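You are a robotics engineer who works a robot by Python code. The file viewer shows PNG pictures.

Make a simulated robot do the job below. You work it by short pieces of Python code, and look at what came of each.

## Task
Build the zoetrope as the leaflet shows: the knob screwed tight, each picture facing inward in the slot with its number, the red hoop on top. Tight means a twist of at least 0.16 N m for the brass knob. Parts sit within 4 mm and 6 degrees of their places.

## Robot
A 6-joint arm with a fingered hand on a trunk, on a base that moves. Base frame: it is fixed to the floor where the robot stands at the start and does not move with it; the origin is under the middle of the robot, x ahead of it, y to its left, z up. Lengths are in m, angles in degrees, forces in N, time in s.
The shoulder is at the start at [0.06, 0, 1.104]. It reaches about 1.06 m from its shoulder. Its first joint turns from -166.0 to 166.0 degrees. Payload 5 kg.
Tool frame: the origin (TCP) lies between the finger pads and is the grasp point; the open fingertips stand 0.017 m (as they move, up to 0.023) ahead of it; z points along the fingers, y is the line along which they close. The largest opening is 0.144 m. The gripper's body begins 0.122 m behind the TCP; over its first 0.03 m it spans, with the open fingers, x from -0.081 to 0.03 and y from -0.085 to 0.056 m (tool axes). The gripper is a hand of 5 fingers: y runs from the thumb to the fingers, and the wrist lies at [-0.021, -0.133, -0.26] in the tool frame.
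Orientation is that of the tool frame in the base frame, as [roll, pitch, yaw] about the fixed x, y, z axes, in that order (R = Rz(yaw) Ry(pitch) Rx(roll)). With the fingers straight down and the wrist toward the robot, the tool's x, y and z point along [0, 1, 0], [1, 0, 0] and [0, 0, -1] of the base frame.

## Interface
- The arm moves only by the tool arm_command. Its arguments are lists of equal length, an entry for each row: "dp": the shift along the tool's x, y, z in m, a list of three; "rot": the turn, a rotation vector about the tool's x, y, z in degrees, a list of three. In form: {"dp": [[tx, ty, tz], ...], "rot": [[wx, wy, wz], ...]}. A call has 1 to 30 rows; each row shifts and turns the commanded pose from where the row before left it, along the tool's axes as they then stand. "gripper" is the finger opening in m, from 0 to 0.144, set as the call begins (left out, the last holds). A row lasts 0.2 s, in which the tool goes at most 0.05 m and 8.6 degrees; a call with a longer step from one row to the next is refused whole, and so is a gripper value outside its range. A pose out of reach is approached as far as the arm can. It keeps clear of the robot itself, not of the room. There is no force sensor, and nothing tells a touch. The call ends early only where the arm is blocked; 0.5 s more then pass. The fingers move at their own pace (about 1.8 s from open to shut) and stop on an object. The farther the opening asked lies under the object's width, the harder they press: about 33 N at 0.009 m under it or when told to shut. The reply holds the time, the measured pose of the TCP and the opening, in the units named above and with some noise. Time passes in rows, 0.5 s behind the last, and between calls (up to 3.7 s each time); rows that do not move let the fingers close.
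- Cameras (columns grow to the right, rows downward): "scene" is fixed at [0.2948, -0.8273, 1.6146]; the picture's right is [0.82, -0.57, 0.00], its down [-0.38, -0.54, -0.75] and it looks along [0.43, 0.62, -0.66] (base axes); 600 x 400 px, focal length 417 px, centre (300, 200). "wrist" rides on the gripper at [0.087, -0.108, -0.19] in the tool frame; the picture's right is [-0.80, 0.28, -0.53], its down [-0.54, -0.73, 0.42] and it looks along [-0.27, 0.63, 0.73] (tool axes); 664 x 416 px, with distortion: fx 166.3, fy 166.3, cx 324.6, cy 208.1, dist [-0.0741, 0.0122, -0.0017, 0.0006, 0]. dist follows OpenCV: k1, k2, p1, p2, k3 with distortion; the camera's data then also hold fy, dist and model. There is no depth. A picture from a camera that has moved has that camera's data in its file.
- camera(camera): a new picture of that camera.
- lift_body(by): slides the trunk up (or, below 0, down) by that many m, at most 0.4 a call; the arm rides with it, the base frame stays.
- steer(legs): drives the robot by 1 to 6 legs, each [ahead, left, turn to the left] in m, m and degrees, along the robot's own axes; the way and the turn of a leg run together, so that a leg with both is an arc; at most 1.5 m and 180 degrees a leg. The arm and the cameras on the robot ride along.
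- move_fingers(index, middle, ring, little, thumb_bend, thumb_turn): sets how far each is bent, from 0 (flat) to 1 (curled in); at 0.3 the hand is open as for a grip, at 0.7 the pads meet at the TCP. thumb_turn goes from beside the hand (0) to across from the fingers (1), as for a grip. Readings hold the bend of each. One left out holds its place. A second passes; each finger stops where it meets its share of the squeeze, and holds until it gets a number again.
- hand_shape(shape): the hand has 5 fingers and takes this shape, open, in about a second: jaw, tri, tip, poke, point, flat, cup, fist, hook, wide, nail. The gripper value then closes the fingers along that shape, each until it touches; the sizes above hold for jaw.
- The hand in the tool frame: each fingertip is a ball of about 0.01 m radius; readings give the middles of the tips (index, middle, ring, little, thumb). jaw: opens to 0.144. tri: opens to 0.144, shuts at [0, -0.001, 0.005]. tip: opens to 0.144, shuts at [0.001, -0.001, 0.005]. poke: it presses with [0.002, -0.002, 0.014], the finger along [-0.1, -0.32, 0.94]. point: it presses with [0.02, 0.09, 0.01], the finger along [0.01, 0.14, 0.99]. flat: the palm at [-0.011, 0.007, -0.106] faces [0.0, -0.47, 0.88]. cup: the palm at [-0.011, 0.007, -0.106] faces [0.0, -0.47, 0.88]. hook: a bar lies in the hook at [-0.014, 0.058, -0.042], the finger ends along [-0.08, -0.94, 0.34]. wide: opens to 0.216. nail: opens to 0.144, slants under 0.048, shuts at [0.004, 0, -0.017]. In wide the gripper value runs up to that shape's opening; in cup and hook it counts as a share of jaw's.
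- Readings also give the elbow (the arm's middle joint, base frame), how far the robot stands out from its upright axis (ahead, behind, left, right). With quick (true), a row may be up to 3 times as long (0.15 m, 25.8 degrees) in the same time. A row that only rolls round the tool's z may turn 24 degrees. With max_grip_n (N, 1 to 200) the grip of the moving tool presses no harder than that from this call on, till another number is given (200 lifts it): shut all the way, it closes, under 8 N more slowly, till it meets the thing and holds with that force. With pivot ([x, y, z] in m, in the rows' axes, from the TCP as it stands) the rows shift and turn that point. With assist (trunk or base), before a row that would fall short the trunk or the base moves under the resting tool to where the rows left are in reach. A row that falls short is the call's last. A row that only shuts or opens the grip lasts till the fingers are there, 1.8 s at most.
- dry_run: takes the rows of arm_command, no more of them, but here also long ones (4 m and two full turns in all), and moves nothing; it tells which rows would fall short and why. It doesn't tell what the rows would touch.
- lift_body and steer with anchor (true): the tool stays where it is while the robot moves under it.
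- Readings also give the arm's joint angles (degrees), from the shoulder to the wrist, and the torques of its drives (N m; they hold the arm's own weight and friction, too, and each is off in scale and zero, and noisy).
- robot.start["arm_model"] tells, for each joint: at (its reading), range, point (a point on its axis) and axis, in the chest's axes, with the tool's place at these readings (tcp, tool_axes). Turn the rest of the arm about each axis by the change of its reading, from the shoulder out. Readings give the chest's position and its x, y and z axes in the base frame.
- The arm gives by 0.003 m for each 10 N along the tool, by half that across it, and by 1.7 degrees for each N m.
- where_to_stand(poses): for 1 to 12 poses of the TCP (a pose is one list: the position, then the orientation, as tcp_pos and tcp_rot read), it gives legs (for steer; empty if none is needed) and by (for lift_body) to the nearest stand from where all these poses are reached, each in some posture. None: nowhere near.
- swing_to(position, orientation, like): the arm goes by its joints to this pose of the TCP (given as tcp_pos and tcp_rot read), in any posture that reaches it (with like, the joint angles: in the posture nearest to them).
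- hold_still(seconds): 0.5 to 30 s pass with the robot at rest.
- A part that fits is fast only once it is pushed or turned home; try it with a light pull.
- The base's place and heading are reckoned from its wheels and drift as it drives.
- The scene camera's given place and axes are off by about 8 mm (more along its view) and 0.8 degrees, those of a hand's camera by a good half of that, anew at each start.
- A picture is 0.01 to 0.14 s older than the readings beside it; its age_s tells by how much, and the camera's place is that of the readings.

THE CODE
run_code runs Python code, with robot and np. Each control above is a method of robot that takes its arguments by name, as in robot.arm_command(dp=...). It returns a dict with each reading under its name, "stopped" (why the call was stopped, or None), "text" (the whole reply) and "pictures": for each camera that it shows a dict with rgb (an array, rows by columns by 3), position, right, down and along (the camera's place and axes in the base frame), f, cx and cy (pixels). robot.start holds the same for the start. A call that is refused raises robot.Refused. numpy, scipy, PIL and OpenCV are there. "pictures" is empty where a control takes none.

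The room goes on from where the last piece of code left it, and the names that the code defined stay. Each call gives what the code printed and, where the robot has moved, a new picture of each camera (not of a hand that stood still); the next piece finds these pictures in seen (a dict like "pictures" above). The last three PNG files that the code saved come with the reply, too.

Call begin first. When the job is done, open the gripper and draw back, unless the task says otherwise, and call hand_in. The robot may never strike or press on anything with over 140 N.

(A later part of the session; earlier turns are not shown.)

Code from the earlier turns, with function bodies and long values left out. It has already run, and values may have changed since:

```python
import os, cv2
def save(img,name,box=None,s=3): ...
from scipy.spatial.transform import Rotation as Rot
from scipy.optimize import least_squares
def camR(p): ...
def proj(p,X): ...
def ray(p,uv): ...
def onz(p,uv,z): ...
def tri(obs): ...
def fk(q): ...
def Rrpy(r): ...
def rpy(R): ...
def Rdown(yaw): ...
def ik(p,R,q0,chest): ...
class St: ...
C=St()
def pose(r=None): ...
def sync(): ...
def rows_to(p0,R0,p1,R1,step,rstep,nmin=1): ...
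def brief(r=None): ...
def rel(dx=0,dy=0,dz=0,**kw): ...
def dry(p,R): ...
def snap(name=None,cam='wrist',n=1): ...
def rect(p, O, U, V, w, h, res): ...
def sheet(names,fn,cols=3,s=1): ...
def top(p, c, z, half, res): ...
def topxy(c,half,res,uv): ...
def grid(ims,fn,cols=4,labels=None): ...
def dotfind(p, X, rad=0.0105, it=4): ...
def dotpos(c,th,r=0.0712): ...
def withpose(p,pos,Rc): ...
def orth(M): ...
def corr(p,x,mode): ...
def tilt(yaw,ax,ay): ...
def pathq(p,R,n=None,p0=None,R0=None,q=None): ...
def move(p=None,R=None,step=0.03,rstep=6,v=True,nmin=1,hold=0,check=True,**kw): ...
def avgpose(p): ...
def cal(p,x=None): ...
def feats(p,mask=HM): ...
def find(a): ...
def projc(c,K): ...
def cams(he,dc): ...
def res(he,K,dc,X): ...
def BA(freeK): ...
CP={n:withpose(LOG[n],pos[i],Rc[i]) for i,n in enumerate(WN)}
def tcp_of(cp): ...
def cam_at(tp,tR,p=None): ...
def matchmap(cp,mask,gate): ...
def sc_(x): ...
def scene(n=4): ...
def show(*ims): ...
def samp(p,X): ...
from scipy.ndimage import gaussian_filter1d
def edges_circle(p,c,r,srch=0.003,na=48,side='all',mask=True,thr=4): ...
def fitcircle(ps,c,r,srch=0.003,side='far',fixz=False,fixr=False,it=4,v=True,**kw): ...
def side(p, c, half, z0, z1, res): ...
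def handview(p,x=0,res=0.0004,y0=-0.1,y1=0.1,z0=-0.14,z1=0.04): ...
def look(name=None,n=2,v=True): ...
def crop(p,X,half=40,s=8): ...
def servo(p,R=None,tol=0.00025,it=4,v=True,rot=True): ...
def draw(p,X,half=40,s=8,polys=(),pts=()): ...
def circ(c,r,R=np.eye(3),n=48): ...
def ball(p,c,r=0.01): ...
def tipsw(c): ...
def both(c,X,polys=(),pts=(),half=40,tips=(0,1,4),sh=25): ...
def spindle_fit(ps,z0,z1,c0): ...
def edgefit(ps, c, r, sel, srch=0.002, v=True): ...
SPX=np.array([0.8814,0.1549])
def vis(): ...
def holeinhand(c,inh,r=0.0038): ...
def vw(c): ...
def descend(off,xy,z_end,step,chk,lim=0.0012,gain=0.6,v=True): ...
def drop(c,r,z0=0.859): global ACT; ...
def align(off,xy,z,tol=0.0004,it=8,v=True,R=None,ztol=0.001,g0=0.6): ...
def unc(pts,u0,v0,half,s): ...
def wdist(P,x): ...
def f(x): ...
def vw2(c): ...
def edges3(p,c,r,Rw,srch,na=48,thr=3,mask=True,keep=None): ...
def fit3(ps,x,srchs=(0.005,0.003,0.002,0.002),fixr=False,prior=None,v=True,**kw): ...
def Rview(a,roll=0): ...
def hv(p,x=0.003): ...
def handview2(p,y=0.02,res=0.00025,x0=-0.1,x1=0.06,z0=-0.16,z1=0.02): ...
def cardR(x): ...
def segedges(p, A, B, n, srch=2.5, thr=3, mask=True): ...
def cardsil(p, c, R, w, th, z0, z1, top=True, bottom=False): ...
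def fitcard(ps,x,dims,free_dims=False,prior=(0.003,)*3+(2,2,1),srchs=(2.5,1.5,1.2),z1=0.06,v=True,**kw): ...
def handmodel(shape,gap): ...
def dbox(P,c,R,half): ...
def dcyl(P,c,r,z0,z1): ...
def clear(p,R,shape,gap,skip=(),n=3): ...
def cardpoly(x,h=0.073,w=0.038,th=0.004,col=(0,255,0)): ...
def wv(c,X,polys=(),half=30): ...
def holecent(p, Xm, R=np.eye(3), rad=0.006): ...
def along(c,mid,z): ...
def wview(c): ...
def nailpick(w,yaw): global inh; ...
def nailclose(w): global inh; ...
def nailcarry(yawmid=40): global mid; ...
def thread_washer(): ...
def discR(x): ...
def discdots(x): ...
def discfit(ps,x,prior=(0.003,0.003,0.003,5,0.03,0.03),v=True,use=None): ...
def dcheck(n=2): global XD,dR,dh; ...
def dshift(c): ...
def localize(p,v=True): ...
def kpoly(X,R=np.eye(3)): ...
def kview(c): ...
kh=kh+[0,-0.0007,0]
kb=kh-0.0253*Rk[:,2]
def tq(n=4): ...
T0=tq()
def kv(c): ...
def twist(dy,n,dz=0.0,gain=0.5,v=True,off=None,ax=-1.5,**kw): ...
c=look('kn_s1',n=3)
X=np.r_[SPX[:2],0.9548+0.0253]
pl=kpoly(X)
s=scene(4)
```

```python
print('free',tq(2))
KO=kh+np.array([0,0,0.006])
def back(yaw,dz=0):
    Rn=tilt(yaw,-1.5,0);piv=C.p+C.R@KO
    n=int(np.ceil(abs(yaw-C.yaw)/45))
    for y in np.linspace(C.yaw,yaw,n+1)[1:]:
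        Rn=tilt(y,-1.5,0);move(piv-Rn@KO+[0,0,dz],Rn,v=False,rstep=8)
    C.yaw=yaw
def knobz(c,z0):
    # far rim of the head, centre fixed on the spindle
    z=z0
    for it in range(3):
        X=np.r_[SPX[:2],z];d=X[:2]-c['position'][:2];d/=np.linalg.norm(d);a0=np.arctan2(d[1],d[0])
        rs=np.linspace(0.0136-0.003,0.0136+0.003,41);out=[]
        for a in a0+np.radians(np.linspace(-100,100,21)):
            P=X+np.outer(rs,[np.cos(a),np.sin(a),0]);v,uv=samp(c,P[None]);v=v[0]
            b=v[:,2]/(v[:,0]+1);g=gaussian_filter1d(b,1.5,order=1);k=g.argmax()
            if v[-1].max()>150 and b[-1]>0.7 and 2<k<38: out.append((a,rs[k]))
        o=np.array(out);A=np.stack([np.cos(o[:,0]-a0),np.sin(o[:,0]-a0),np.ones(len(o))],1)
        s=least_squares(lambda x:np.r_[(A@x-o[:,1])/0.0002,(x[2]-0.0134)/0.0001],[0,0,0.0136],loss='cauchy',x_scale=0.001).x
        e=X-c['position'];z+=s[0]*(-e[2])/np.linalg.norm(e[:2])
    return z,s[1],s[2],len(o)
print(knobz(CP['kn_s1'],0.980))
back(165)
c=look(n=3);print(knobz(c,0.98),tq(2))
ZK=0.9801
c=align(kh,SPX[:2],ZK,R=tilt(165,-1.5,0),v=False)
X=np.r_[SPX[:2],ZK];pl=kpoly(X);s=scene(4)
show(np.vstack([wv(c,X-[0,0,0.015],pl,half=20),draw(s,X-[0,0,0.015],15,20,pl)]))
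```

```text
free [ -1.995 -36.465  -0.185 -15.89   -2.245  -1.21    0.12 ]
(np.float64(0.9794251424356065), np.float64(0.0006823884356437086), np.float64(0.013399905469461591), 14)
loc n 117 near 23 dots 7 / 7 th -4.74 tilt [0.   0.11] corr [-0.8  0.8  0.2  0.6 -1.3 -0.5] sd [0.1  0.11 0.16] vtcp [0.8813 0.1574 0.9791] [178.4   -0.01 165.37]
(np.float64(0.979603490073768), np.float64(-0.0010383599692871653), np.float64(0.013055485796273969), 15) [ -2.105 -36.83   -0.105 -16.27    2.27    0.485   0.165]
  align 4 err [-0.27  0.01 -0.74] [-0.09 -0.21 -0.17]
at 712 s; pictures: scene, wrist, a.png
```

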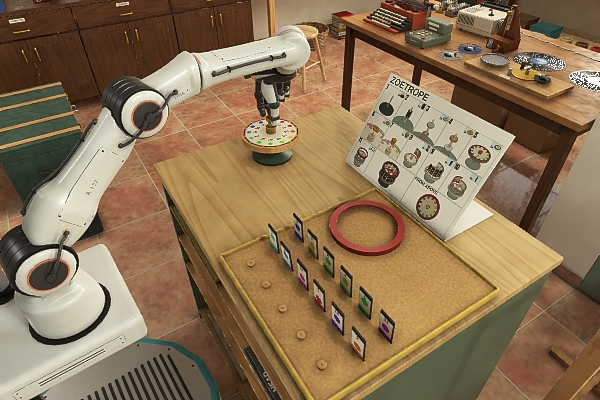

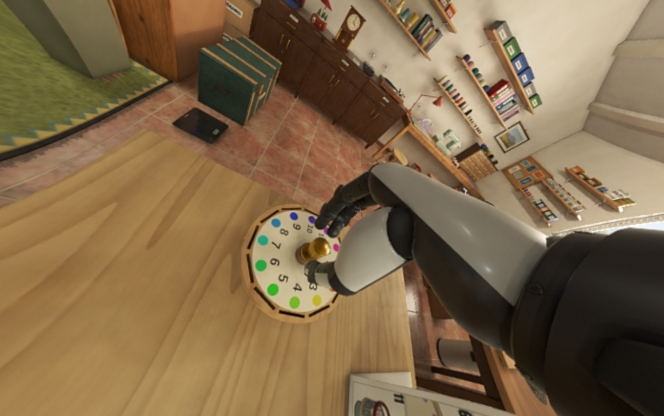

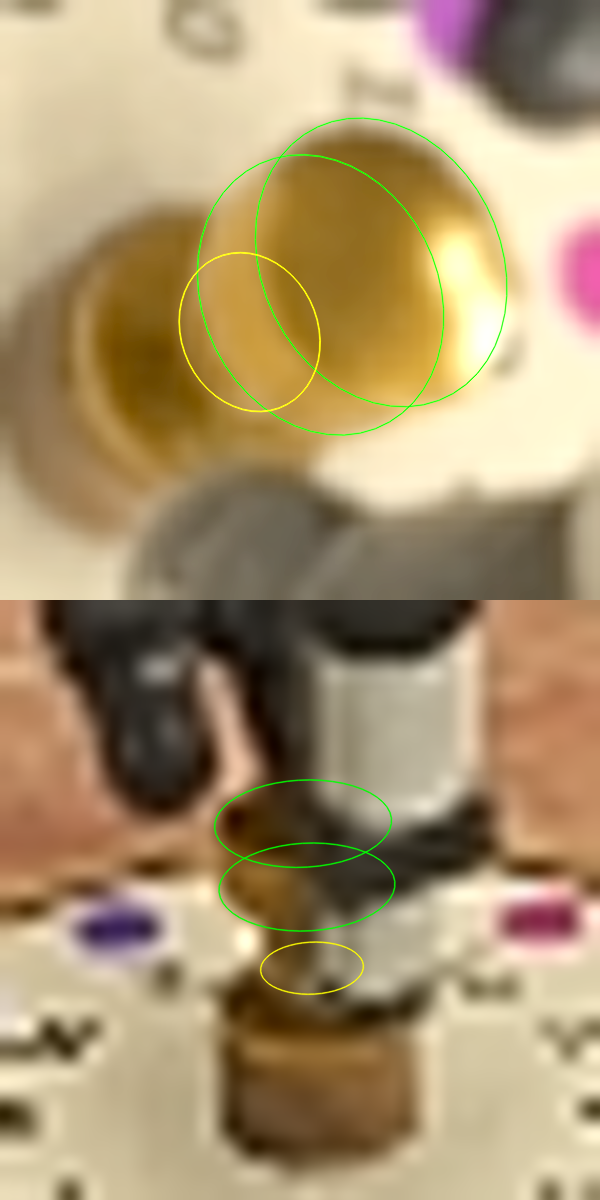

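```python
def stroke(ZK,grip=8,press=0.001,dzs=-0.0002,n=6,dy=-22.5,v=True):
    c=align(kh,SPX[:2],ZK,R=tilt(165,-1.5,0),v=False,tol=0.0005,it=5)
    move(gripper=0.0,max_grip_n=grip,hold=5,v=False);print('gap',C.last['finger_gap'],(np.array(C.last['fingertips'])[[0,1,4]]*1000).round(1).tolist(),tq(2)-T0)
    move(C.p+[0,0,-press],v=False)
    c=twist(dy,n,dz=dzs,v=v)
    C.kc=c
    move(C.p+[0,0,press],v=False)
    move(gripper=0.046,hold=3,v=False)
    c=look(n=3,v=False);z1=knobz(c,ZK-0.001)
    back(165)
    c=look(n=3,v=False);z2=knobz(c,ZK-0.001);print(np.round(z1,4),np.round(z2,4),'th',c['th'])
    return (z1[0]+z2[0])/2,c
def kview(c,ZK):
    X=np.r_[SPX[:2],ZK];pl=kpoly(X);s=scene(4)
    show(np.vstack([wv(c,X-[0,0,0.015],pl,half=20),draw(s,X-[0,0,0.015],15,20,pl)]))
ZK,c=stroke(0.9795);print(ZK);kview(c,ZK)
```

```text
align 4 err [ 0.24 -0.37  0.26] [-0.1  -0.22 -0.16]
gap 0.0171 [[12.4, 13.8, 6.2], [-12.6, 14.8, 6.4], [0.2, -26.4, 3.9]] [ 1.035   0.07   -0.0325  0.18   -0.4275 -0.455  -0.0975]
yaw 142 vy 142.8 xy [0.  1.1] zb 0.9537 lag [-1.1 -1.4 -2.2] th -4.7 8 T [ 1.44  4.53 -0.34 -1.24 -1.56 -0.16] tips [[12.9, 13.8, 6.2], [-12.6, 14.8, 6.4], [0.2, -26.4, 3.9]]
yaw 120 vy 120.0 xy [0.8 0.7] zb 0.9535 lag [-1.9 -1.6 -2.1] th -4.7 8 T [ 2.1   6.33  0.54 -2.35 -2.6  -0.18] tips [[12.9, 13.8, 6.2], [-12.6, 14.8, 6.4], [0.2, -26.4, 3.9]]
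yaw 98 vy 97.4 xy [ 0.7 -0.2] zb 0.9536 lag [-2.2 -1.  -2.5] th -4.7 8 T [ 2.18  6.39  0.91 -3.3  -2.11 -0.2 ] tips [[12.8, 14.8, 6.6], [-12.6, 14.8, 6.4], [1.3, -23.8, 5.3]]
yaw 75 vy 75.1 xy [ 0.8 -0.4] zb 0.9541 lag [-2.6 -0.8 -3.2] th -4.7 7 T [ 2.33  5.56  0.64 -4.24 -1.9  -0.16] tips [[12.0, 14.2, 5.8], [-12.6, 14.8, 6.4], [1.3, -23.8, 5.3]]
yaw 52 vy 52.4 xy [ 0.9 -0.5] zb 0.9537 lag [-3.2 -0.5 -3. ] th -4.7 8 T [-0.52  3.25  0.5  -4.24 -1.23 -0.12] tips [[12.0, 14.2, 5.8], [-12.6, 14.8, 6.4], [0.5, -24.6, 4.0]]
yaw 30 vy 29.8 xy [ 0.6 -0.7] zb 0.9533 lag [-3.4  0.  -2.8] th -4.7 8 T [-0.9   2.19  3.26 -3.88 -0.21 -0.4 ] tips [[12.4, 14.6, 5.8], [-12.6, 14.8, 6.4], [0.5, -24.6, 4.0]]
[ 0.9791  0.0004  0.0134 13.    ] [ 0.9799 -0.0012  0.013  16.    ] th -4.772600975890127
0.9794878909367327
at 734 s; pictures: scene, wrist, a.png
```

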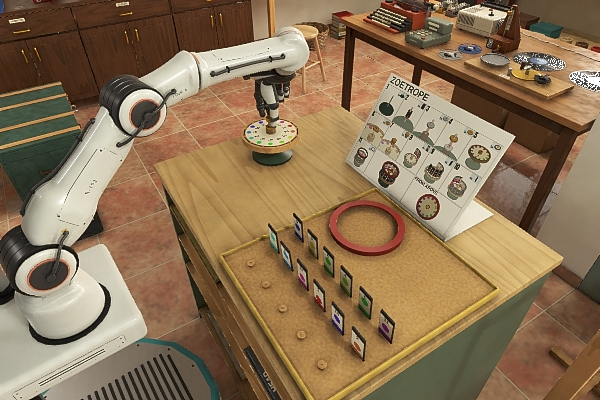

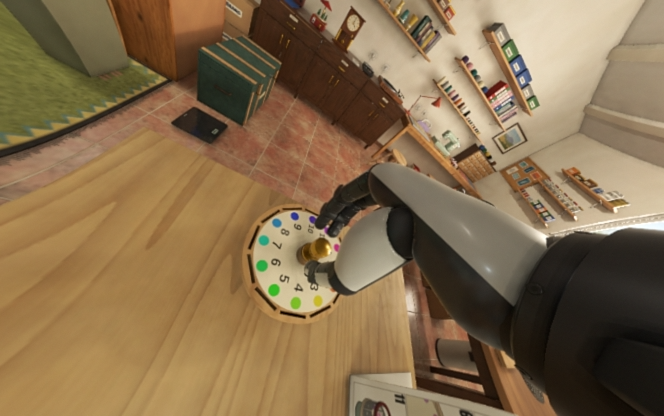

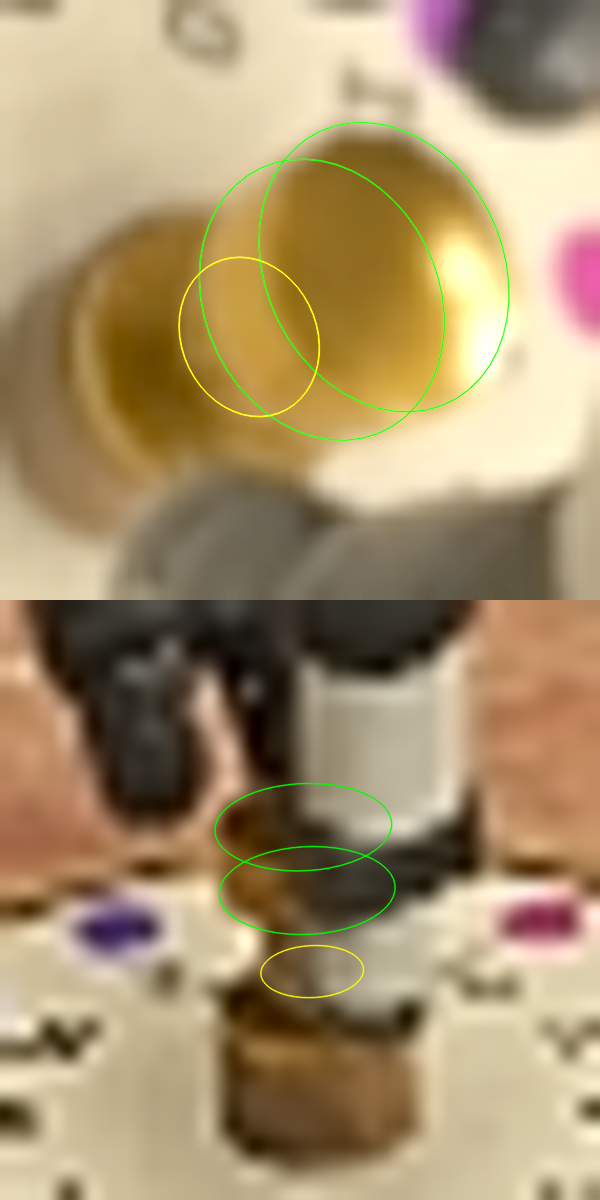

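```python
r=robot.hold_still(seconds=0.5)
a=cv2.resize(CP['L1']['rgb'],None,fx=2.2,fy=2.2,interpolation=cv2.INTER_CUBIC)
b=cv2.resize(CP['L2']['rgb'],None,fx=2.2,fy=2.2,interpolation=cv2.INTER_CUBIC)
show(a,b)
for k in ['L1','L2','kn0','kn1','kn2','kn3']: print(k,CP[k]['position'],CP[k]['vp'],rpy(CP[k]['vR']))
```

```text
Traceback (most recent call last):
  File "code90", line 5, in <module>
    for k in ['L1','L2','kn0','kn1','kn2','kn3']: print(k,CP[k]['position'],CP[k]['vp'],rpy(CP[k]['vR']))
                                                                            ~~~~~^^^^^^
KeyError: 'vp'
at 734 s; pictures: scene, wrist, a.png, b.png
```

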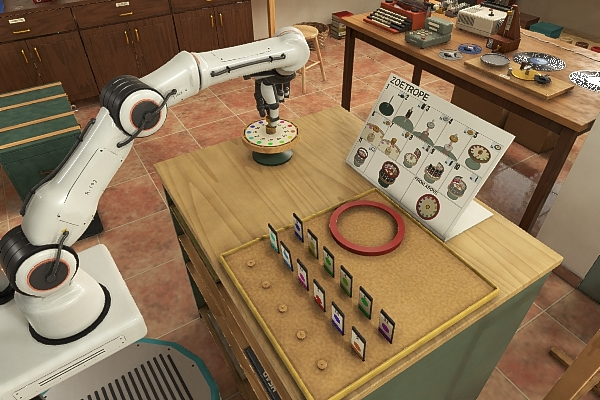

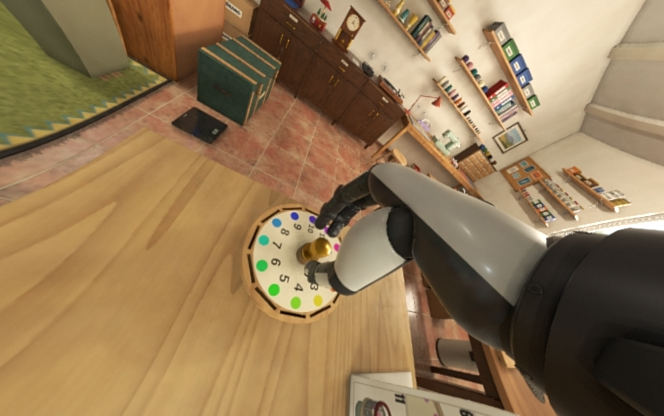

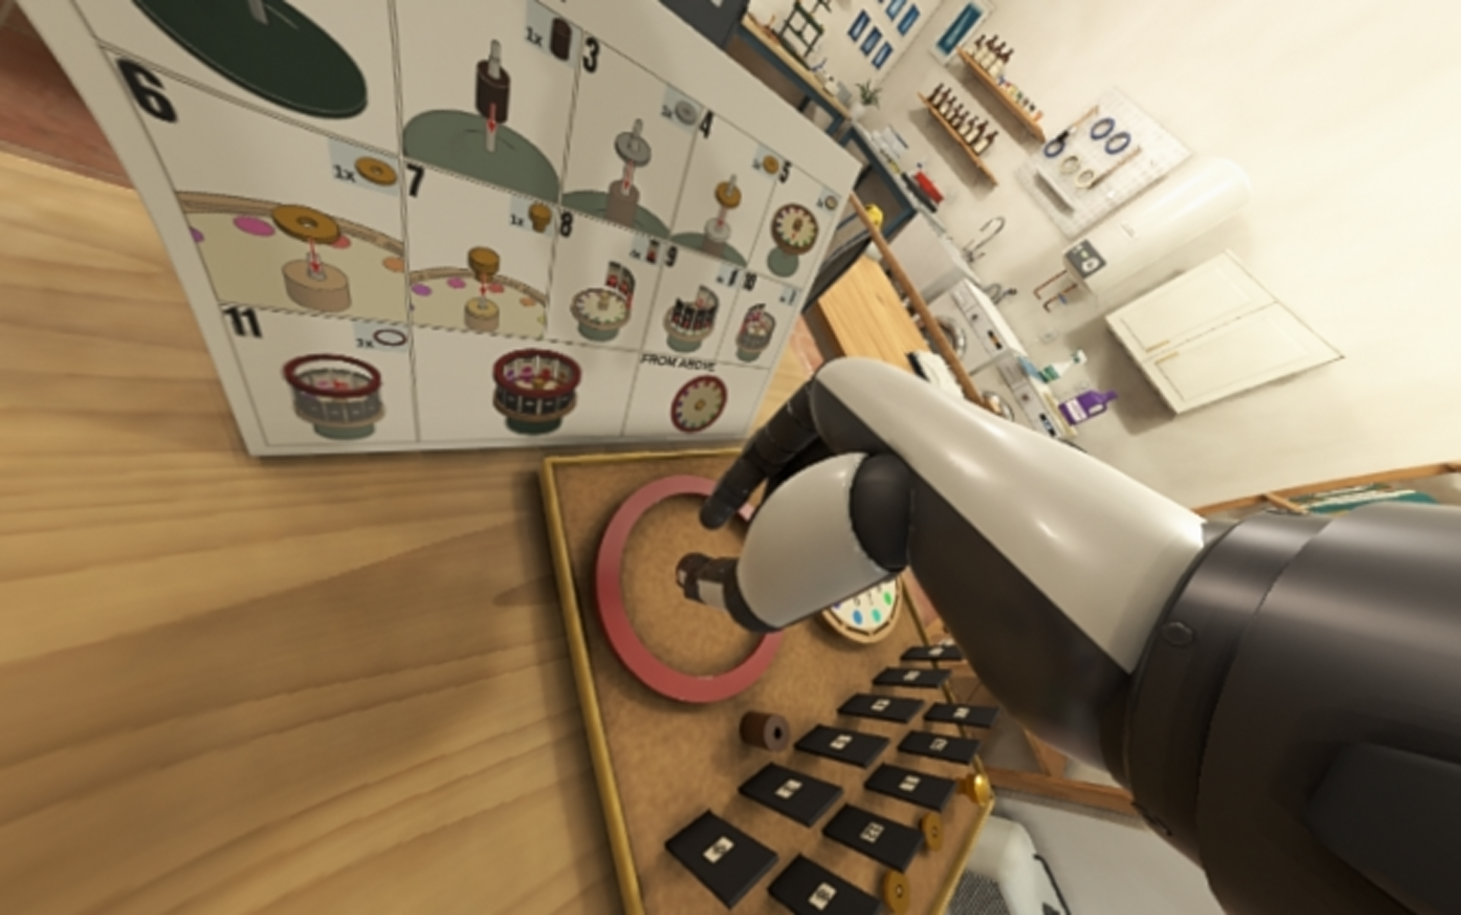

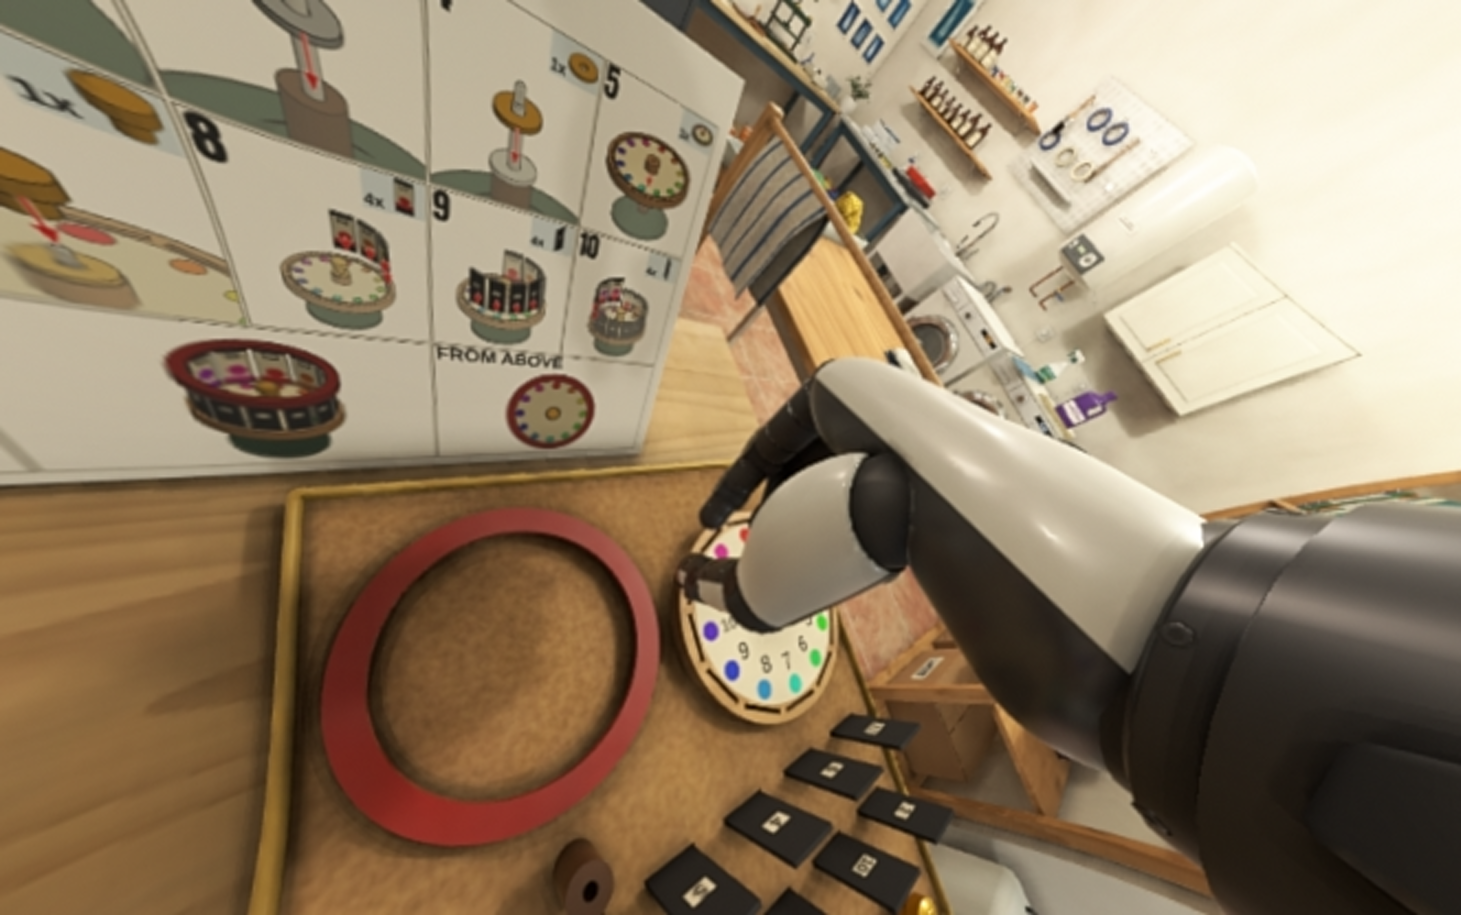

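```python
for i in range(3):
    ZK,c=stroke(ZK,dzs=-0.00012,v=(i==2));print('ZK',ZK)
kview(c,ZK)
```

```text
align 1 err [ 0.4  -0.24 -0.62] [-0.24  0.02 -0.06]
gap 0.0159 [[12.6, 15.3, 5.8], [-13.2, 16.8, 6.5], [-0.6, -26.0, 4.8]] [ 1.17    0.175   0.0675  0.045  -0.4825 -0.53   -0.0175]
[ 0.9792  0.0002  0.0134 16.    ] [ 0.978  -0.0013  0.0134 12.    ] th -4.972525116934122
ZK 0.9786300662457541
  align 1 err [0.04 0.47 0.52] [-0.16 -0.08 -0.01]
gap 0.0193 [[12.2, 15.8, 6.1], [-11.9, 16.4, 6.2], [0.9, -25.6, 3.7]] [ 0.25   -0.115   0.2675  0.06   -0.1575 -0.185  -0.0375]
[ 0.9802  0.0005  0.0126 15.    ] [ 0.9792 -0.0011  0.0131 14.    ] th -4.9684982556146435
ZK 0.9796989171269945
  align 2 err [ 0.25 -0.28  0.16] [-0.02  0.03 -0.11]
gap 0.0186 [[11.8, 14.8, 5.7], [-12.4, 15.0, 5.2], [-0.2, -25.7, 3.7]] [ 0.445   0.025  -0.0175  0.265  -0.1425 -0.34   -0.0525]
yaw 142 vy 142.5 xy [0.3 0.7] zb 0.9539 lag [-2.6 -2.3 -5. ] th -4.9 8 T [ 0.1   3.88  0.43 -0.95 -1.34 -0.08] tips [[11.8, 14.8, 5.7], [-12.4, 15.0, 5.2], [-1.2, -25.8, 3.7]]
yaw 120 vy 120.0 xy [0.7 0. ] zb 0.9539 lag [-3.2 -2.  -5. ] th -4.8 8 T [-0.21  7.   -0.14 -1.81 -2.08  0.05] tips [[11.8, 14.8, 5.7], [-12.4, 15.0, 5.2], [-0.1, -24.6, 4.5]]
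yaw 98 vy 97.4 xy [ 0.9 -0.3] zb 0.9537 lag [-3.7 -1.7 -5. ] th -4.8 8 T [-0.81  7.68 -0.41 -2.47 -2.56  0.09] tips [[11.8, 14.8, 5.7], [-12.4, 15.0, 5.2], [-0.1, -24.6, 4.5]]
yaw 75 vy 75.2 xy [ 0.1 -0.7] zb 0.9538 lag [-3.4 -1.2 -5.2] th -4.7 7 T [-0.02  6.46  0.32 -3.7  -1.68 -0.12] tips [[12.4, 15.7, 5.7], [-12.4, 15.0, 5.2], [-0.1, -24.6, 4.5]]
yaw 52 vy 52.4 xy [-0.1 -0.5] zb 0.9537 lag [-3.2 -1.  -5.3] th -4.9 8 T [-1.76  3.59  0.62 -3.76 -1.42 -0.01] tips [[12.8, 15.8, 6.2], [-12.5, 14.8, 6.2], [-0.1, -24.6, 4.5]]
yaw 30 vy 29.8 xy [-0.  -0.4] zb 0.9531 lag [-3.2 -0.8 -4.7] th -4.8 8 T [-2.16  1.98  1.89 -3.6  -1.48 -0.02] tips [[11.6, 16.2, 7.1], [-12.4, 15.2, 6.5], [-0.5, -24.8, 4.4]]
[ 0.9776  0.0003  0.0132 12.    ] [ 0.9786 -0.0011  0.0129 13.    ] th -4.934892828972779
ZK 0.9781228502035226
at 798 s; pictures: scene, wrist, a.png
```

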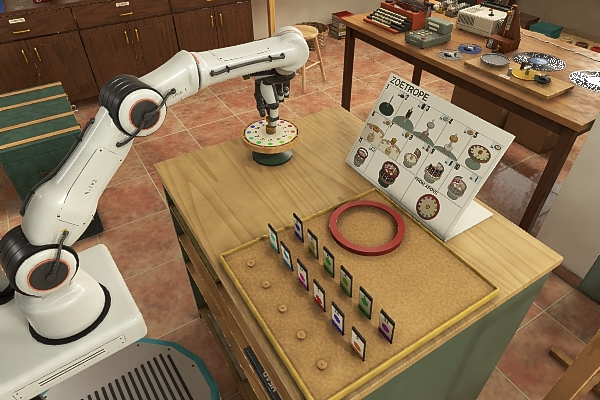

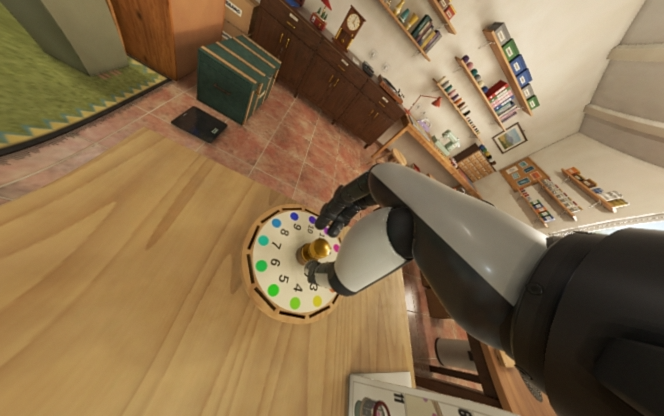

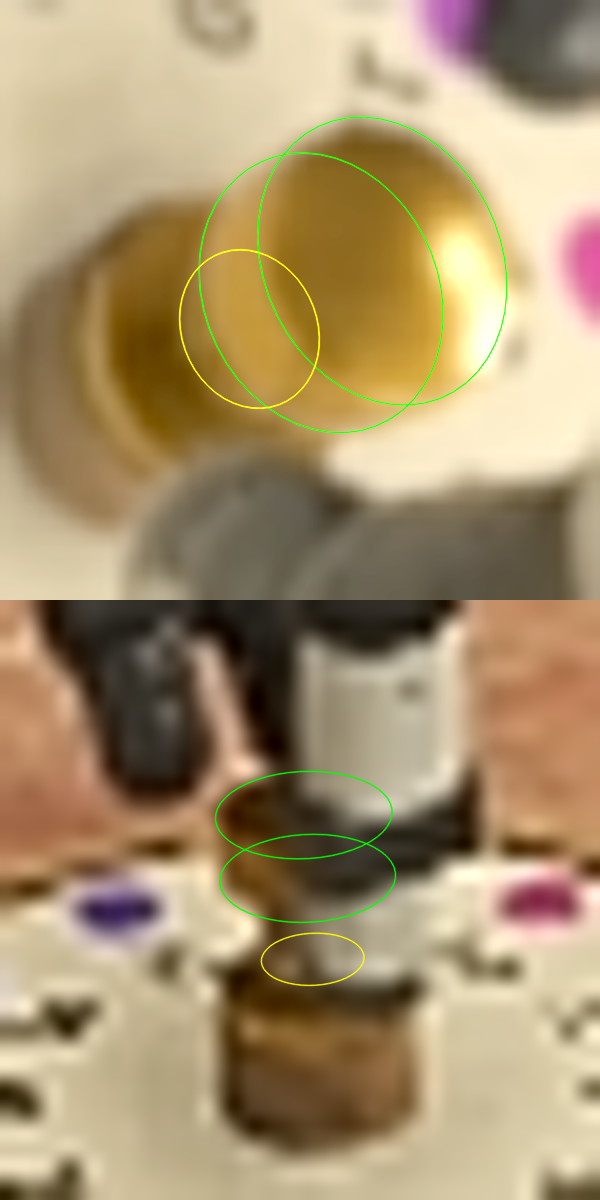

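```python
c=look(n=1,v=False)
camp=c['vR'].T@(c['position']-c['vp']);camRt=c['vR'].T@camR(c).T  # columns right,down,along in tool
print(camp,camRt)
print(robot.start['arm_model'])
import time
HB=np.vstack([handmodel('tri',0.046),[[*camp,0.035],[-0.021,-0.133,-0.26,0.055],[-0.02,-0.08,-0.19,0.055],[-0.02,-0.03,-0.15,0.055],[0.03,-0.11,-0.2,0.04]]])
def obst(P,r):
    d=[(P[:,2]-0.84-r).min(),(dcyl(P,np.r_[SPX[:2],0],0.096,0.84,0.93)-r).min(),(dcyl(P,np.r_[SPX[:2],0],0.015,0.84,0.982)-r).min()]
    # leaflet as a box
    d.append((dbox(P,np.array([1.09,-0.24,0.98]),np.eye(3),np.array([0.085,0.22,0.14]))-r).min())
    d.append((dbox(P,np.array([0.67,-0.38,0.89]),np.eye(3),np.array([0.06,0.2,0.04]))-r).min())
    return min(d)
rng=np.random.default_rng(0);res=[];Xn=np.r_[SPX[:2],0.953];q0=np.array(C.last['joint angles']);ch=np.array(C.last['chest position'])
t=time.time()
for i in range(40000):
    az=rng.uniform(0,2*np.pi);el=np.radians(rng.uniform(5,22));d=rng.uniform(0.10,0.17)
    u=np.array([np.cos(az)*np.cos(el),np.sin(az)*np.cos(el),np.sin(el)]);cp=Xn+u*d
    R=Rot.random(random_state=rng).as_matrix()
    v=camRt.T@R.T@(-u)
    if v[2]<0.5: continue
    px=[v[0]/v[2]*166*0.92+324,v[1]/v[2]*166*0.92+208]
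    if not(50<px[0]<290 and 40<px[1]<375) : continue
    p=cp-R@camp;o=obst(p+HB[:,:3]@R.T,HB[:,3])
    if o<0.03: continue
    res.append((d,np.degrees(el),np.degrees(az),o,px,p,R))
print(len(res),time.time()-t)
ok=[]
for r_ in res[:300]:
    q,e=ik(r_[5],r_[6],q0,ch)
    if e<1e-4 and abs(q[5])>20: ok.append(r_+(q,))
for r_ in sorted(ok,key=lambda r_:np.degrees(np.linalg.norm(Rot.from_matrix(r_[6]@C.R.T).as_rotvec())))[:15]: print(np.round(r_[:4],3),np.round(r_[4]),r_[5].round(3),rpy(r_[6]).round(),r_[7].round())
```

```text
[ 0.0849 -0.1089 -0.191 ] [[-0.7924 -0.5509 -0.2619]
 [ 0.2886 -0.7169  0.6346]
 [-0.5373  0.4273  0.7271]]
{'at': [76.85, -1.3, 0.0, 107.33, 15.2, 82.19, -113.05], 'range': [[-164.0, 164.0], [-84.0, 118.0], [0.0, 0.0], [2.0, 147.0], [-164.0, 164.0], [-164.0, 164.0], [-172.0, 172.0]], 'point': [[0.06, 0.0006, -0.1714], [0.06, 0.0007, 0.0002], [0.0595, 0.0031, 0.1063], [0.0671, -0.0294, 0.3548], [0.0983, -0.1628, 0.3562], [0.1593, -0.424, 0.2794], [0.2014, -0.424, 0.2235]], 'axis': [[0.0, -0.0006, -1.0], [0.9738, 0.2275, -0.0002], [0.0, 0.0, 0.0], [0.9738, 0.2275, -0.0002], [0.2187, -0.9361, -0.2756], [0.9374, -0.339, 0.0803], [0.6018, -0.0005, -0.7986]], 'slides': [False, False, False, False, False, False, False], 'tcp': [0.2926, -0.4028, 0.0191], 'tool_axes': [[0.0, 1.0, -0.0006], [1.0, 0.0, 0.0], [0.0, -0.0006, -1.0]]}
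512 5.175210952758789
[  0.134  20.647 219.545   0.041] [268. 113.] [1.019 0.079 1.024] [158.  67. 133.] [-12.  27.   0.  94.  -3. -22. -57.]
[  0.139  15.567 198.134   0.036] [264. 221.] [0.976 0.189 1.015] [176.  72. 168.] [-17.  25.   0.  98. -28. -26. -42.]
[  0.15   10.593 170.824   0.038] [234. 324.] [0.957 0.235 1.038] [129.  61. 123.] [-20.  25.   0. 102.  -7. -44. -36.]
[  0.158  13.032 177.912   0.043] [255. 230.] [0.957 0.119 1.026] [130.  48. 101.] [-19.  21.   0. 108.  28. -45. -49.]
[  0.136  17.292 224.873   0.037] [253. 354.] [0.954 0.215 1.066] [102.   4. 154.] [  -2.   51.    0.   73.   94.  102. -167.]
[  0.154  12.117 173.148   0.043] [230. 263.] [0.957 0.177 1.053] [124.  63. 105.] [-22.  22.   0. 106.  19. -46. -56.]
[  0.131  21.135 209.724   0.04 ] [275. 118.] [1.007 0.085 1.044] [176.  78. 146.] [-17.  25.   0.  96.  30. -28. -95.]
[  0.139  17.92  226.629   0.04 ] [256. 113.] [1.011 0.11  1.061] [137.  76. 125.] [-10.  26.   0.  98. -18. -39. -42.]
[  0.144  13.197 141.278   0.036] [242. 328.] [0.992 0.176 1.036] [128.  53.  92.] [-27.  31.   0.  93.  54. -48. -74.]
[  0.147   8.775 174.62    0.032] [287. 200.] [0.964 0.115 1.014] [-175.   77.  143.] [ -26.   27.    0.   97. -134.   42.   41.]
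[  0.166  11.041 170.05    0.04 ] [252. 240.] [0.954 0.193 1.022] [-140.   78. -168.] [ -29.   26.    0.   98. -144.   33.   45.]
[  0.154   7.051 148.64    0.035] [168. 327.] [0.981 0.286 0.973] [-105.   61. -125.] [ -34.   38.    0.   81. -112.   24.    0.]
[  0.156  20.182 174.675   0.057] [214. 192.] [0.939 0.058 1.051] [127.  47.  81.] [ -22.   20.    0.  108. -150.   55.   84.]
[  0.169   7.101 199.582   0.035] [217. 132.] [ 0.926 -0.012  0.924] [136.   7.  85.] [ -9.  22.   0. 118.  36. -50.  -9.]
[  0.127  19.62  169.012   0.03 ] [268. 209.] [0.999 0.176 0.997] [ -95.   57. -131.] [ -30.   37.    0.   80. -102.   36.  -18.]
at 798 s; pictures: none, as the robot has not moved
```

```python
KS=[]
def stroke(ZK,grip=8,press=0.001,dzs=-0.00012,n=6,dy=-22.5,v=True):
    if C.yaw<160: back(165)
    c=align(kh,SPX[:2],ZK,R=tilt(165,-1.5,0),v=False,tol=0.0005,it=5)
    move(gripper=0.0,max_grip_n=grip,hold=5,v=False)
    move(C.p+[0,0,-press],v=False)
    c=twist(dy,n,dz=dzs,v=v)
    C.kc=c
    move(C.p+[0,0,press],v=False)
    move(gripper=0.046,hold=3,v=False)
    return kshot(ZK)
def kshot(ZK):
    move(C.p+[0,0,0.04],gripper=0.046,v=False)
    s=scene(12);c=look(n=4,v=False);KS.append((s,c));z=knobz(c,ZK);print(np.round(z,4),'th %.2f'%c['th'])
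    move(C.p+[0,0,-0.04],v=False)
    return z[0]
back(30);kshot(ZK)
for i in range(3): stroke(ZK-0.0003*i,v=False)
X=np.r_[SPX[:2],0.963]
show(np.hstack([draw(s,X,12,14) for s,c in KS]))
from scipy.ndimage import shift as ndshift
def kreg(a,b):
    u,v=np.round(proj(a,np.r_[SPX[:2],0.975])[0]).astype(int)
    A=a['rgb'][v-10:v+11,u-10:u+11].astype(float);B=b['rgb'][v-10:v+11,u-10:u+11].astype(float)
    f=lambda x:(np.stack([ndshift(B[...,i],(-x[0],-x[1]),order=3,mode='nearest') for i in range(3)],2)*x[2]-A)[7:14,7:14].ravel()
    return least_squares(f,[0.01,0.01,1],diff_step=None,x_scale=0.1).x
for s,c in KS[1:]: print(kreg(KS[0][0],s))
print(proj(KS[0][0],[[*SPX[:2],0.975],[*SPX[:2],0.974]]))
```

```text
[ 0.9779  0.0008  0.0133 14.    ] th -4.87
  align 2 err [ 0.11  0.37 -0.45] [-0.39  0.   -0.08]
[0.9773 0.0003 0.0134 5.    ] th -5.02
  align 5 err [ 0.55  0.02 -0.43] [-0.32 -0.16 -0.1 ]
[ 0.9783  0.0002  0.0134 11.    ] th -5.04
  align 2 err [-0.28  0.18  0.1 ] [-0.09 -0.08  0.06]
[ 0.9773  0.0003  0.0134 12.    ] th -5.05
[0.1687 0.0612 1.0077]
[ 0.2903 -0.157   0.995 ]
[0.3908 0.2094 0.9694]
[[269.7464 118.1389]
 [269.7641 118.4269]]
at 872 s; pictures: scene, wrist, a.png
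```

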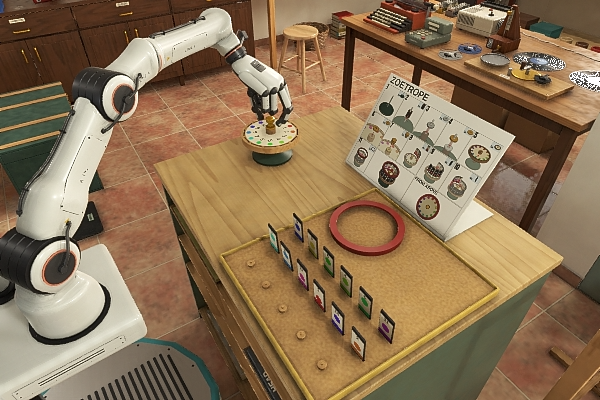

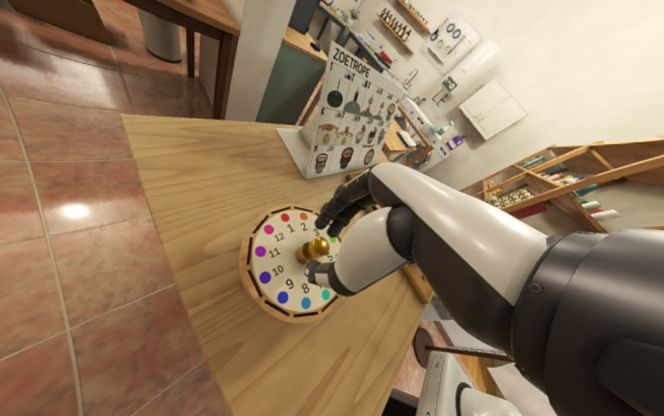

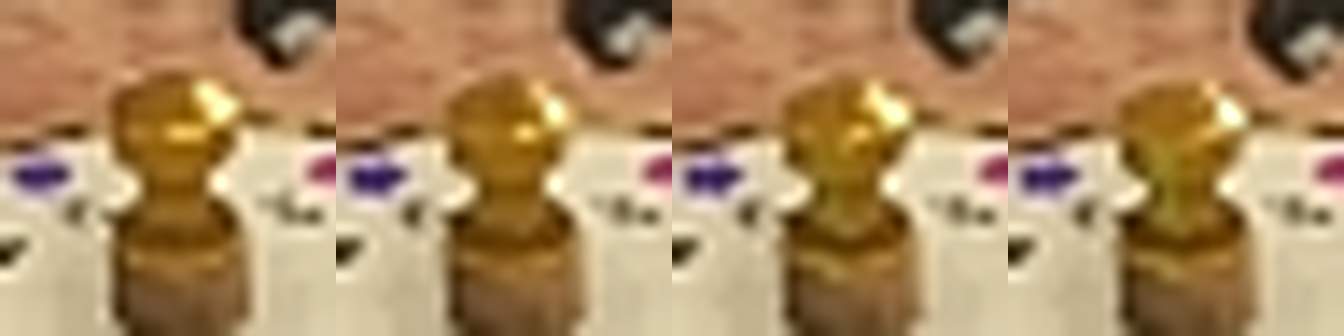

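```python
ZK=0.977
for i in range(3):
    stroke(ZK,v=(i==2));ZK-=0.00045;print(kreg(KS[0][0],KS[-1][0]))
show(np.hstack([draw(s,X,12,14) for s,c in KS[-4:]]))
```

```text
align 1 err [ 0.34  0.05 -0.22] [-0.2   0.24  0.14]
[ 0.9773 -0.0001  0.0134 13.    ] th -5.03
[ 0.6019 -0.1644  1.0206]
  align 4 err [ 0.09  0.02 -0.08] [-0.18 -0.15 -0.02]
[ 0.9767 -0.      0.0134 12.    ] th -5.06
[0.7307 0.1465 0.9977]
  align 2 err [0.03 0.41 0.59] [-0.18  0.16 -0.13]
yaw 142 vy 142.5 xy [0.2 0.1] zb 0.9503 lag [-3.6 -1.6 -8.6] th -5.0 8 T [-1.32  3.77 -1.27 -0.34 -1.81 -0.04] tips [[12.8, 14.4, 5.7], [-12.0, 15.1, 5.1], [-0.5, -26.1, 4.0]]
yaw 120 vy 120.1 xy [-0.2 -0.2] zb 0.9500 lag [-3.3 -1.3 -8.4] th -4.9 5 T [-1.54  5.23 -1.13 -1.13 -1.86  0.15] tips [[12.8, 14.4, 5.7], [-12.7, 15.7, 5.3], [-0.3, -25.6, 3.7]]
yaw 98 vy 97.7 xy [0.5 0.3] zb 0.9499 lag [-3.8 -1.7 -8.5] th -5.0 8 T [-3.28  4.94 -2.77 -1.98 -3.16  0.25] tips [[12.8, 14.4, 5.7], [-12.7, 15.7, 5.3], [-1.1, -24.2, 4.0]]
yaw 75 vy 75.3 xy [0.5 0.2] zb 0.9498 lag [-4.1 -1.8 -8.5] th -4.8 5 T [-0.98  4.32 -2.82 -3.39 -3.36  0.33] tips [[12.8, 14.4, 5.7], [-13.0, 14.9, 5.2], [0.0, -25.0, 3.5]]
yaw 52 vy 53.0 xy [0.6 0.7] zb 0.9494 lag [-4.5 -2.4 -8.2] th -5.0 8 T [-0.64  3.73 -1.3  -4.38 -2.13  0.2 ] tips [[12.8, 14.4, 5.7], [-13.0, 15.9, 5.2], [-2.7, -24.8, 1.7]]
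yaw 30 vy 30.2 xy [0.9 1. ] zb 0.9498 lag [-5.  -3.  -8.7] th -5.0 8 T [ 1.5  -0.36  1.64 -5.02 -1.27  0.01] tips [[13.2, 14.3, 5.6], [-12.3, 17.1, 5.8], [-1.0, -23.6, 4.5]]
[ 0.9765 -0.0003  0.0134 11.    ] th -5.13
[0.8407 0.2675 1.0401]
at 938 s; pictures: scene, wrist, a.png
```

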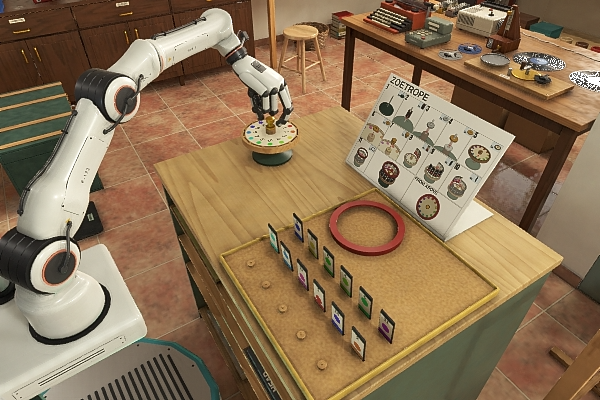

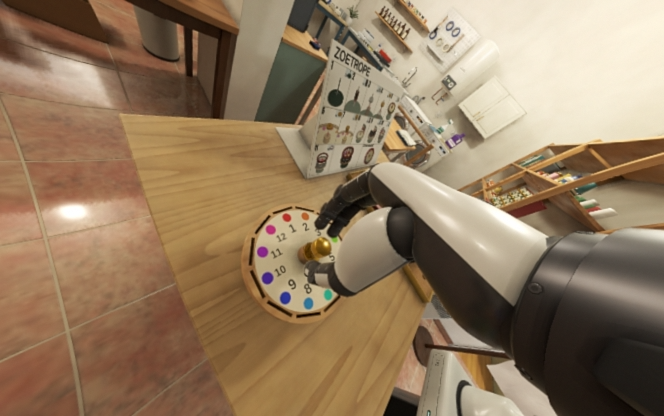

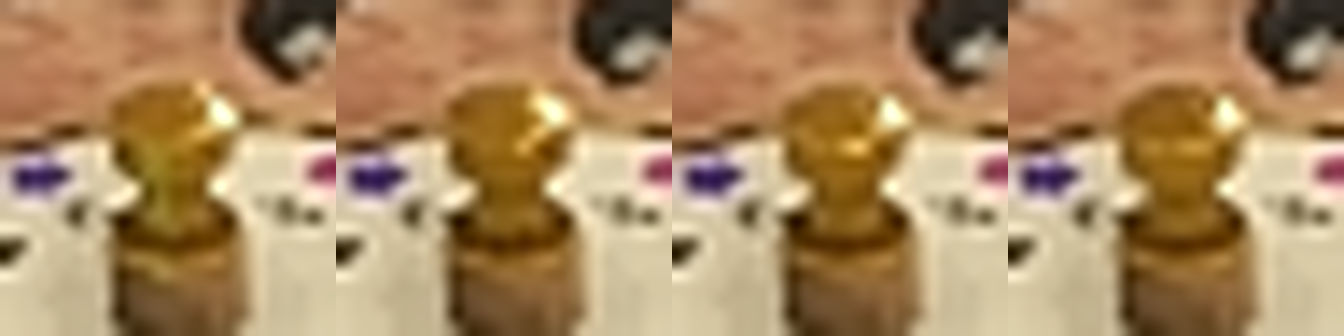

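```python
ZK=0.9755
for i in range(2):
    stroke(ZK,v=True);ZK-=0.00045;print(kreg(KS[0][0],KS[-1][0]))
show(np.hstack([draw(s,X,12,14) for s,c in KS[-4:]]))
```

```text
align 5 err [-0.08 -0.33  0.31] [-0.22 -0.01 -0.06]
yaw 142 vy 142.6 xy [-0.3  0.4] zb 0.9490 lag [-3.5 -2.4 -9.1] th -5.0 7 T [ 1.7   3.04  0.46 -1.32 -1.14  0.01] tips [[12.8, 14.2, 6.4], [-13.2, 14.5, 6.2], [-2.4, -26.6, 4.0]]
yaw 120 vy 120.3 xy [ 0.2 -0.3] zb 0.9493 lag [-3.8 -1.9 -9.6] th -4.9 5 T [ 1.04  4.91 -0.07 -2.11 -2.04 -0.  ] tips [[12.8, 14.2, 6.4], [-12.5, 13.9, 5.9], [0.0, -26.7, 3.8]]
yaw 98 vy 97.7 xy [0.8 1. ] zb 0.9489 lag [-4.5 -3.1 -9.3] th -5.1 8 T [ 0.04  5.96 -0.46 -2.71 -2.22  0.02] tips [[13.2, 14.8, 5.2], [-11.9, 14.7, 6.4], [1.0, -26.0, 4.6]]
yaw 75 vy 75.4 xy [0.5 0.3] zb 0.9495 lag [ -4.6  -3.  -10. ] th -5.0 6 T [ 1.9   5.28 -0.16 -3.56 -1.38 -0.01] tips [[13.3, 14.0, 5.7], [-12.6, 14.5, 5.9], [-0.7, -25.1, 5.0]]
yaw 52 vy 52.9 xy [ 0.5 -0.5] zb 0.9491 lag [-4.9 -2.2 -9.7] th -5.0 2 T [-1.76  3.7   0.27 -3.92 -1.2   0.03] tips [[13.3, 14.0, 5.7], [-12.6, 14.5, 5.9], [0.1, -25.9, 4.3]]
yaw 30 vy 30.2 xy [ 0.7 -0.8] zb 0.9487 lag [-5.3 -1.7 -9.4] th -5.1 7 T [-1.    1.55  1.68 -3.91 -0.72 -0.08] tips [[13.3, 14.0, 5.7], [-12.6, 14.5, 5.9], [-1.0, -25.4, 4.0]]
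[ 0.9761  0.0005  0.0134 13.    ] th -5.31
[0.81   0.2813 1.0216]
  align 1 err [ 0.14 -0.1  -0.62] [-0.33 -0.14  0.01]
yaw 142 vy 142.9 xy [-0.4  0.5] zb 0.9492 lag [ -4.3  -2.9 -10.2] th -5.2 8 T [ 1.14  3.29  0.43 -0.97 -1.32  0.04] tips [[12.7, 13.9, 5.0], [-13.0, 15.3, 4.8], [-2.5, -25.8, 4.3]]
yaw 120 vy 120.2 xy [ 0.5 -0.6] zb 0.9488 lag [-5.  -2.  -9.9] th -4.9 4 T [-0.25  5.63 -0.59 -1.56 -1.76  0.13] tips [[11.7, 14.8, 5.8], [-11.5, 13.9, 5.9], [-0.6, -26.2, 5.3]]
yaw 98 vy 98.0 xy [0.8 0.6] zb 0.9491 lag [ -5.5  -2.9 -10.4] th -5.2 8 T [-0.15  4.29 -1.91 -2.77 -2.68 -0.03] tips [[12.0, 14.9, 4.9], [-11.5, 13.9, 5.9], [1.2, -25.8, 3.7]]
yaw 75 vy 75.2 xy [0.9 0. ] zb 0.9489 lag [ -6.1  -2.6 -10.2] th -5.0 6 T [-0.6   3.43 -1.   -3.66 -2.1   0.1 ] tips [[12.0, 14.9, 4.9], [-12.6, 14.2, 4.4], [0.2, -26.0, 3.3]]
yaw 52 vy 52.7 xy [0.1 0.1] zb 0.9495 lag [ -5.7  -2.7 -11. ] th -5.0 6 T [-1.42  3.47  1.19 -3.61 -1.2  -0.01] tips [[11.7, 14.9, 5.9], [-13.2, 16.8, 6.1], [-1.2, -25.6, 4.5]]
yaw 30 vy 30.1 xy [ 0.2 -1.1] zb 0.9487 lag [ -5.9  -1.5 -10.2] th -5.0 4 T [-2.42  2.13  1.96 -3.54 -1.34  0.13] tips [[11.7, 14.9, 5.9], [-12.1, 14.8, 6.3], [0.9, -25.1, 3.2]]
[ 0.9764  0.0001  0.0134 12.    ] th -5.26
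[0.7922 0.2779 1.018 ]
at 983 s; pictures: scene, wrist, a.png
```

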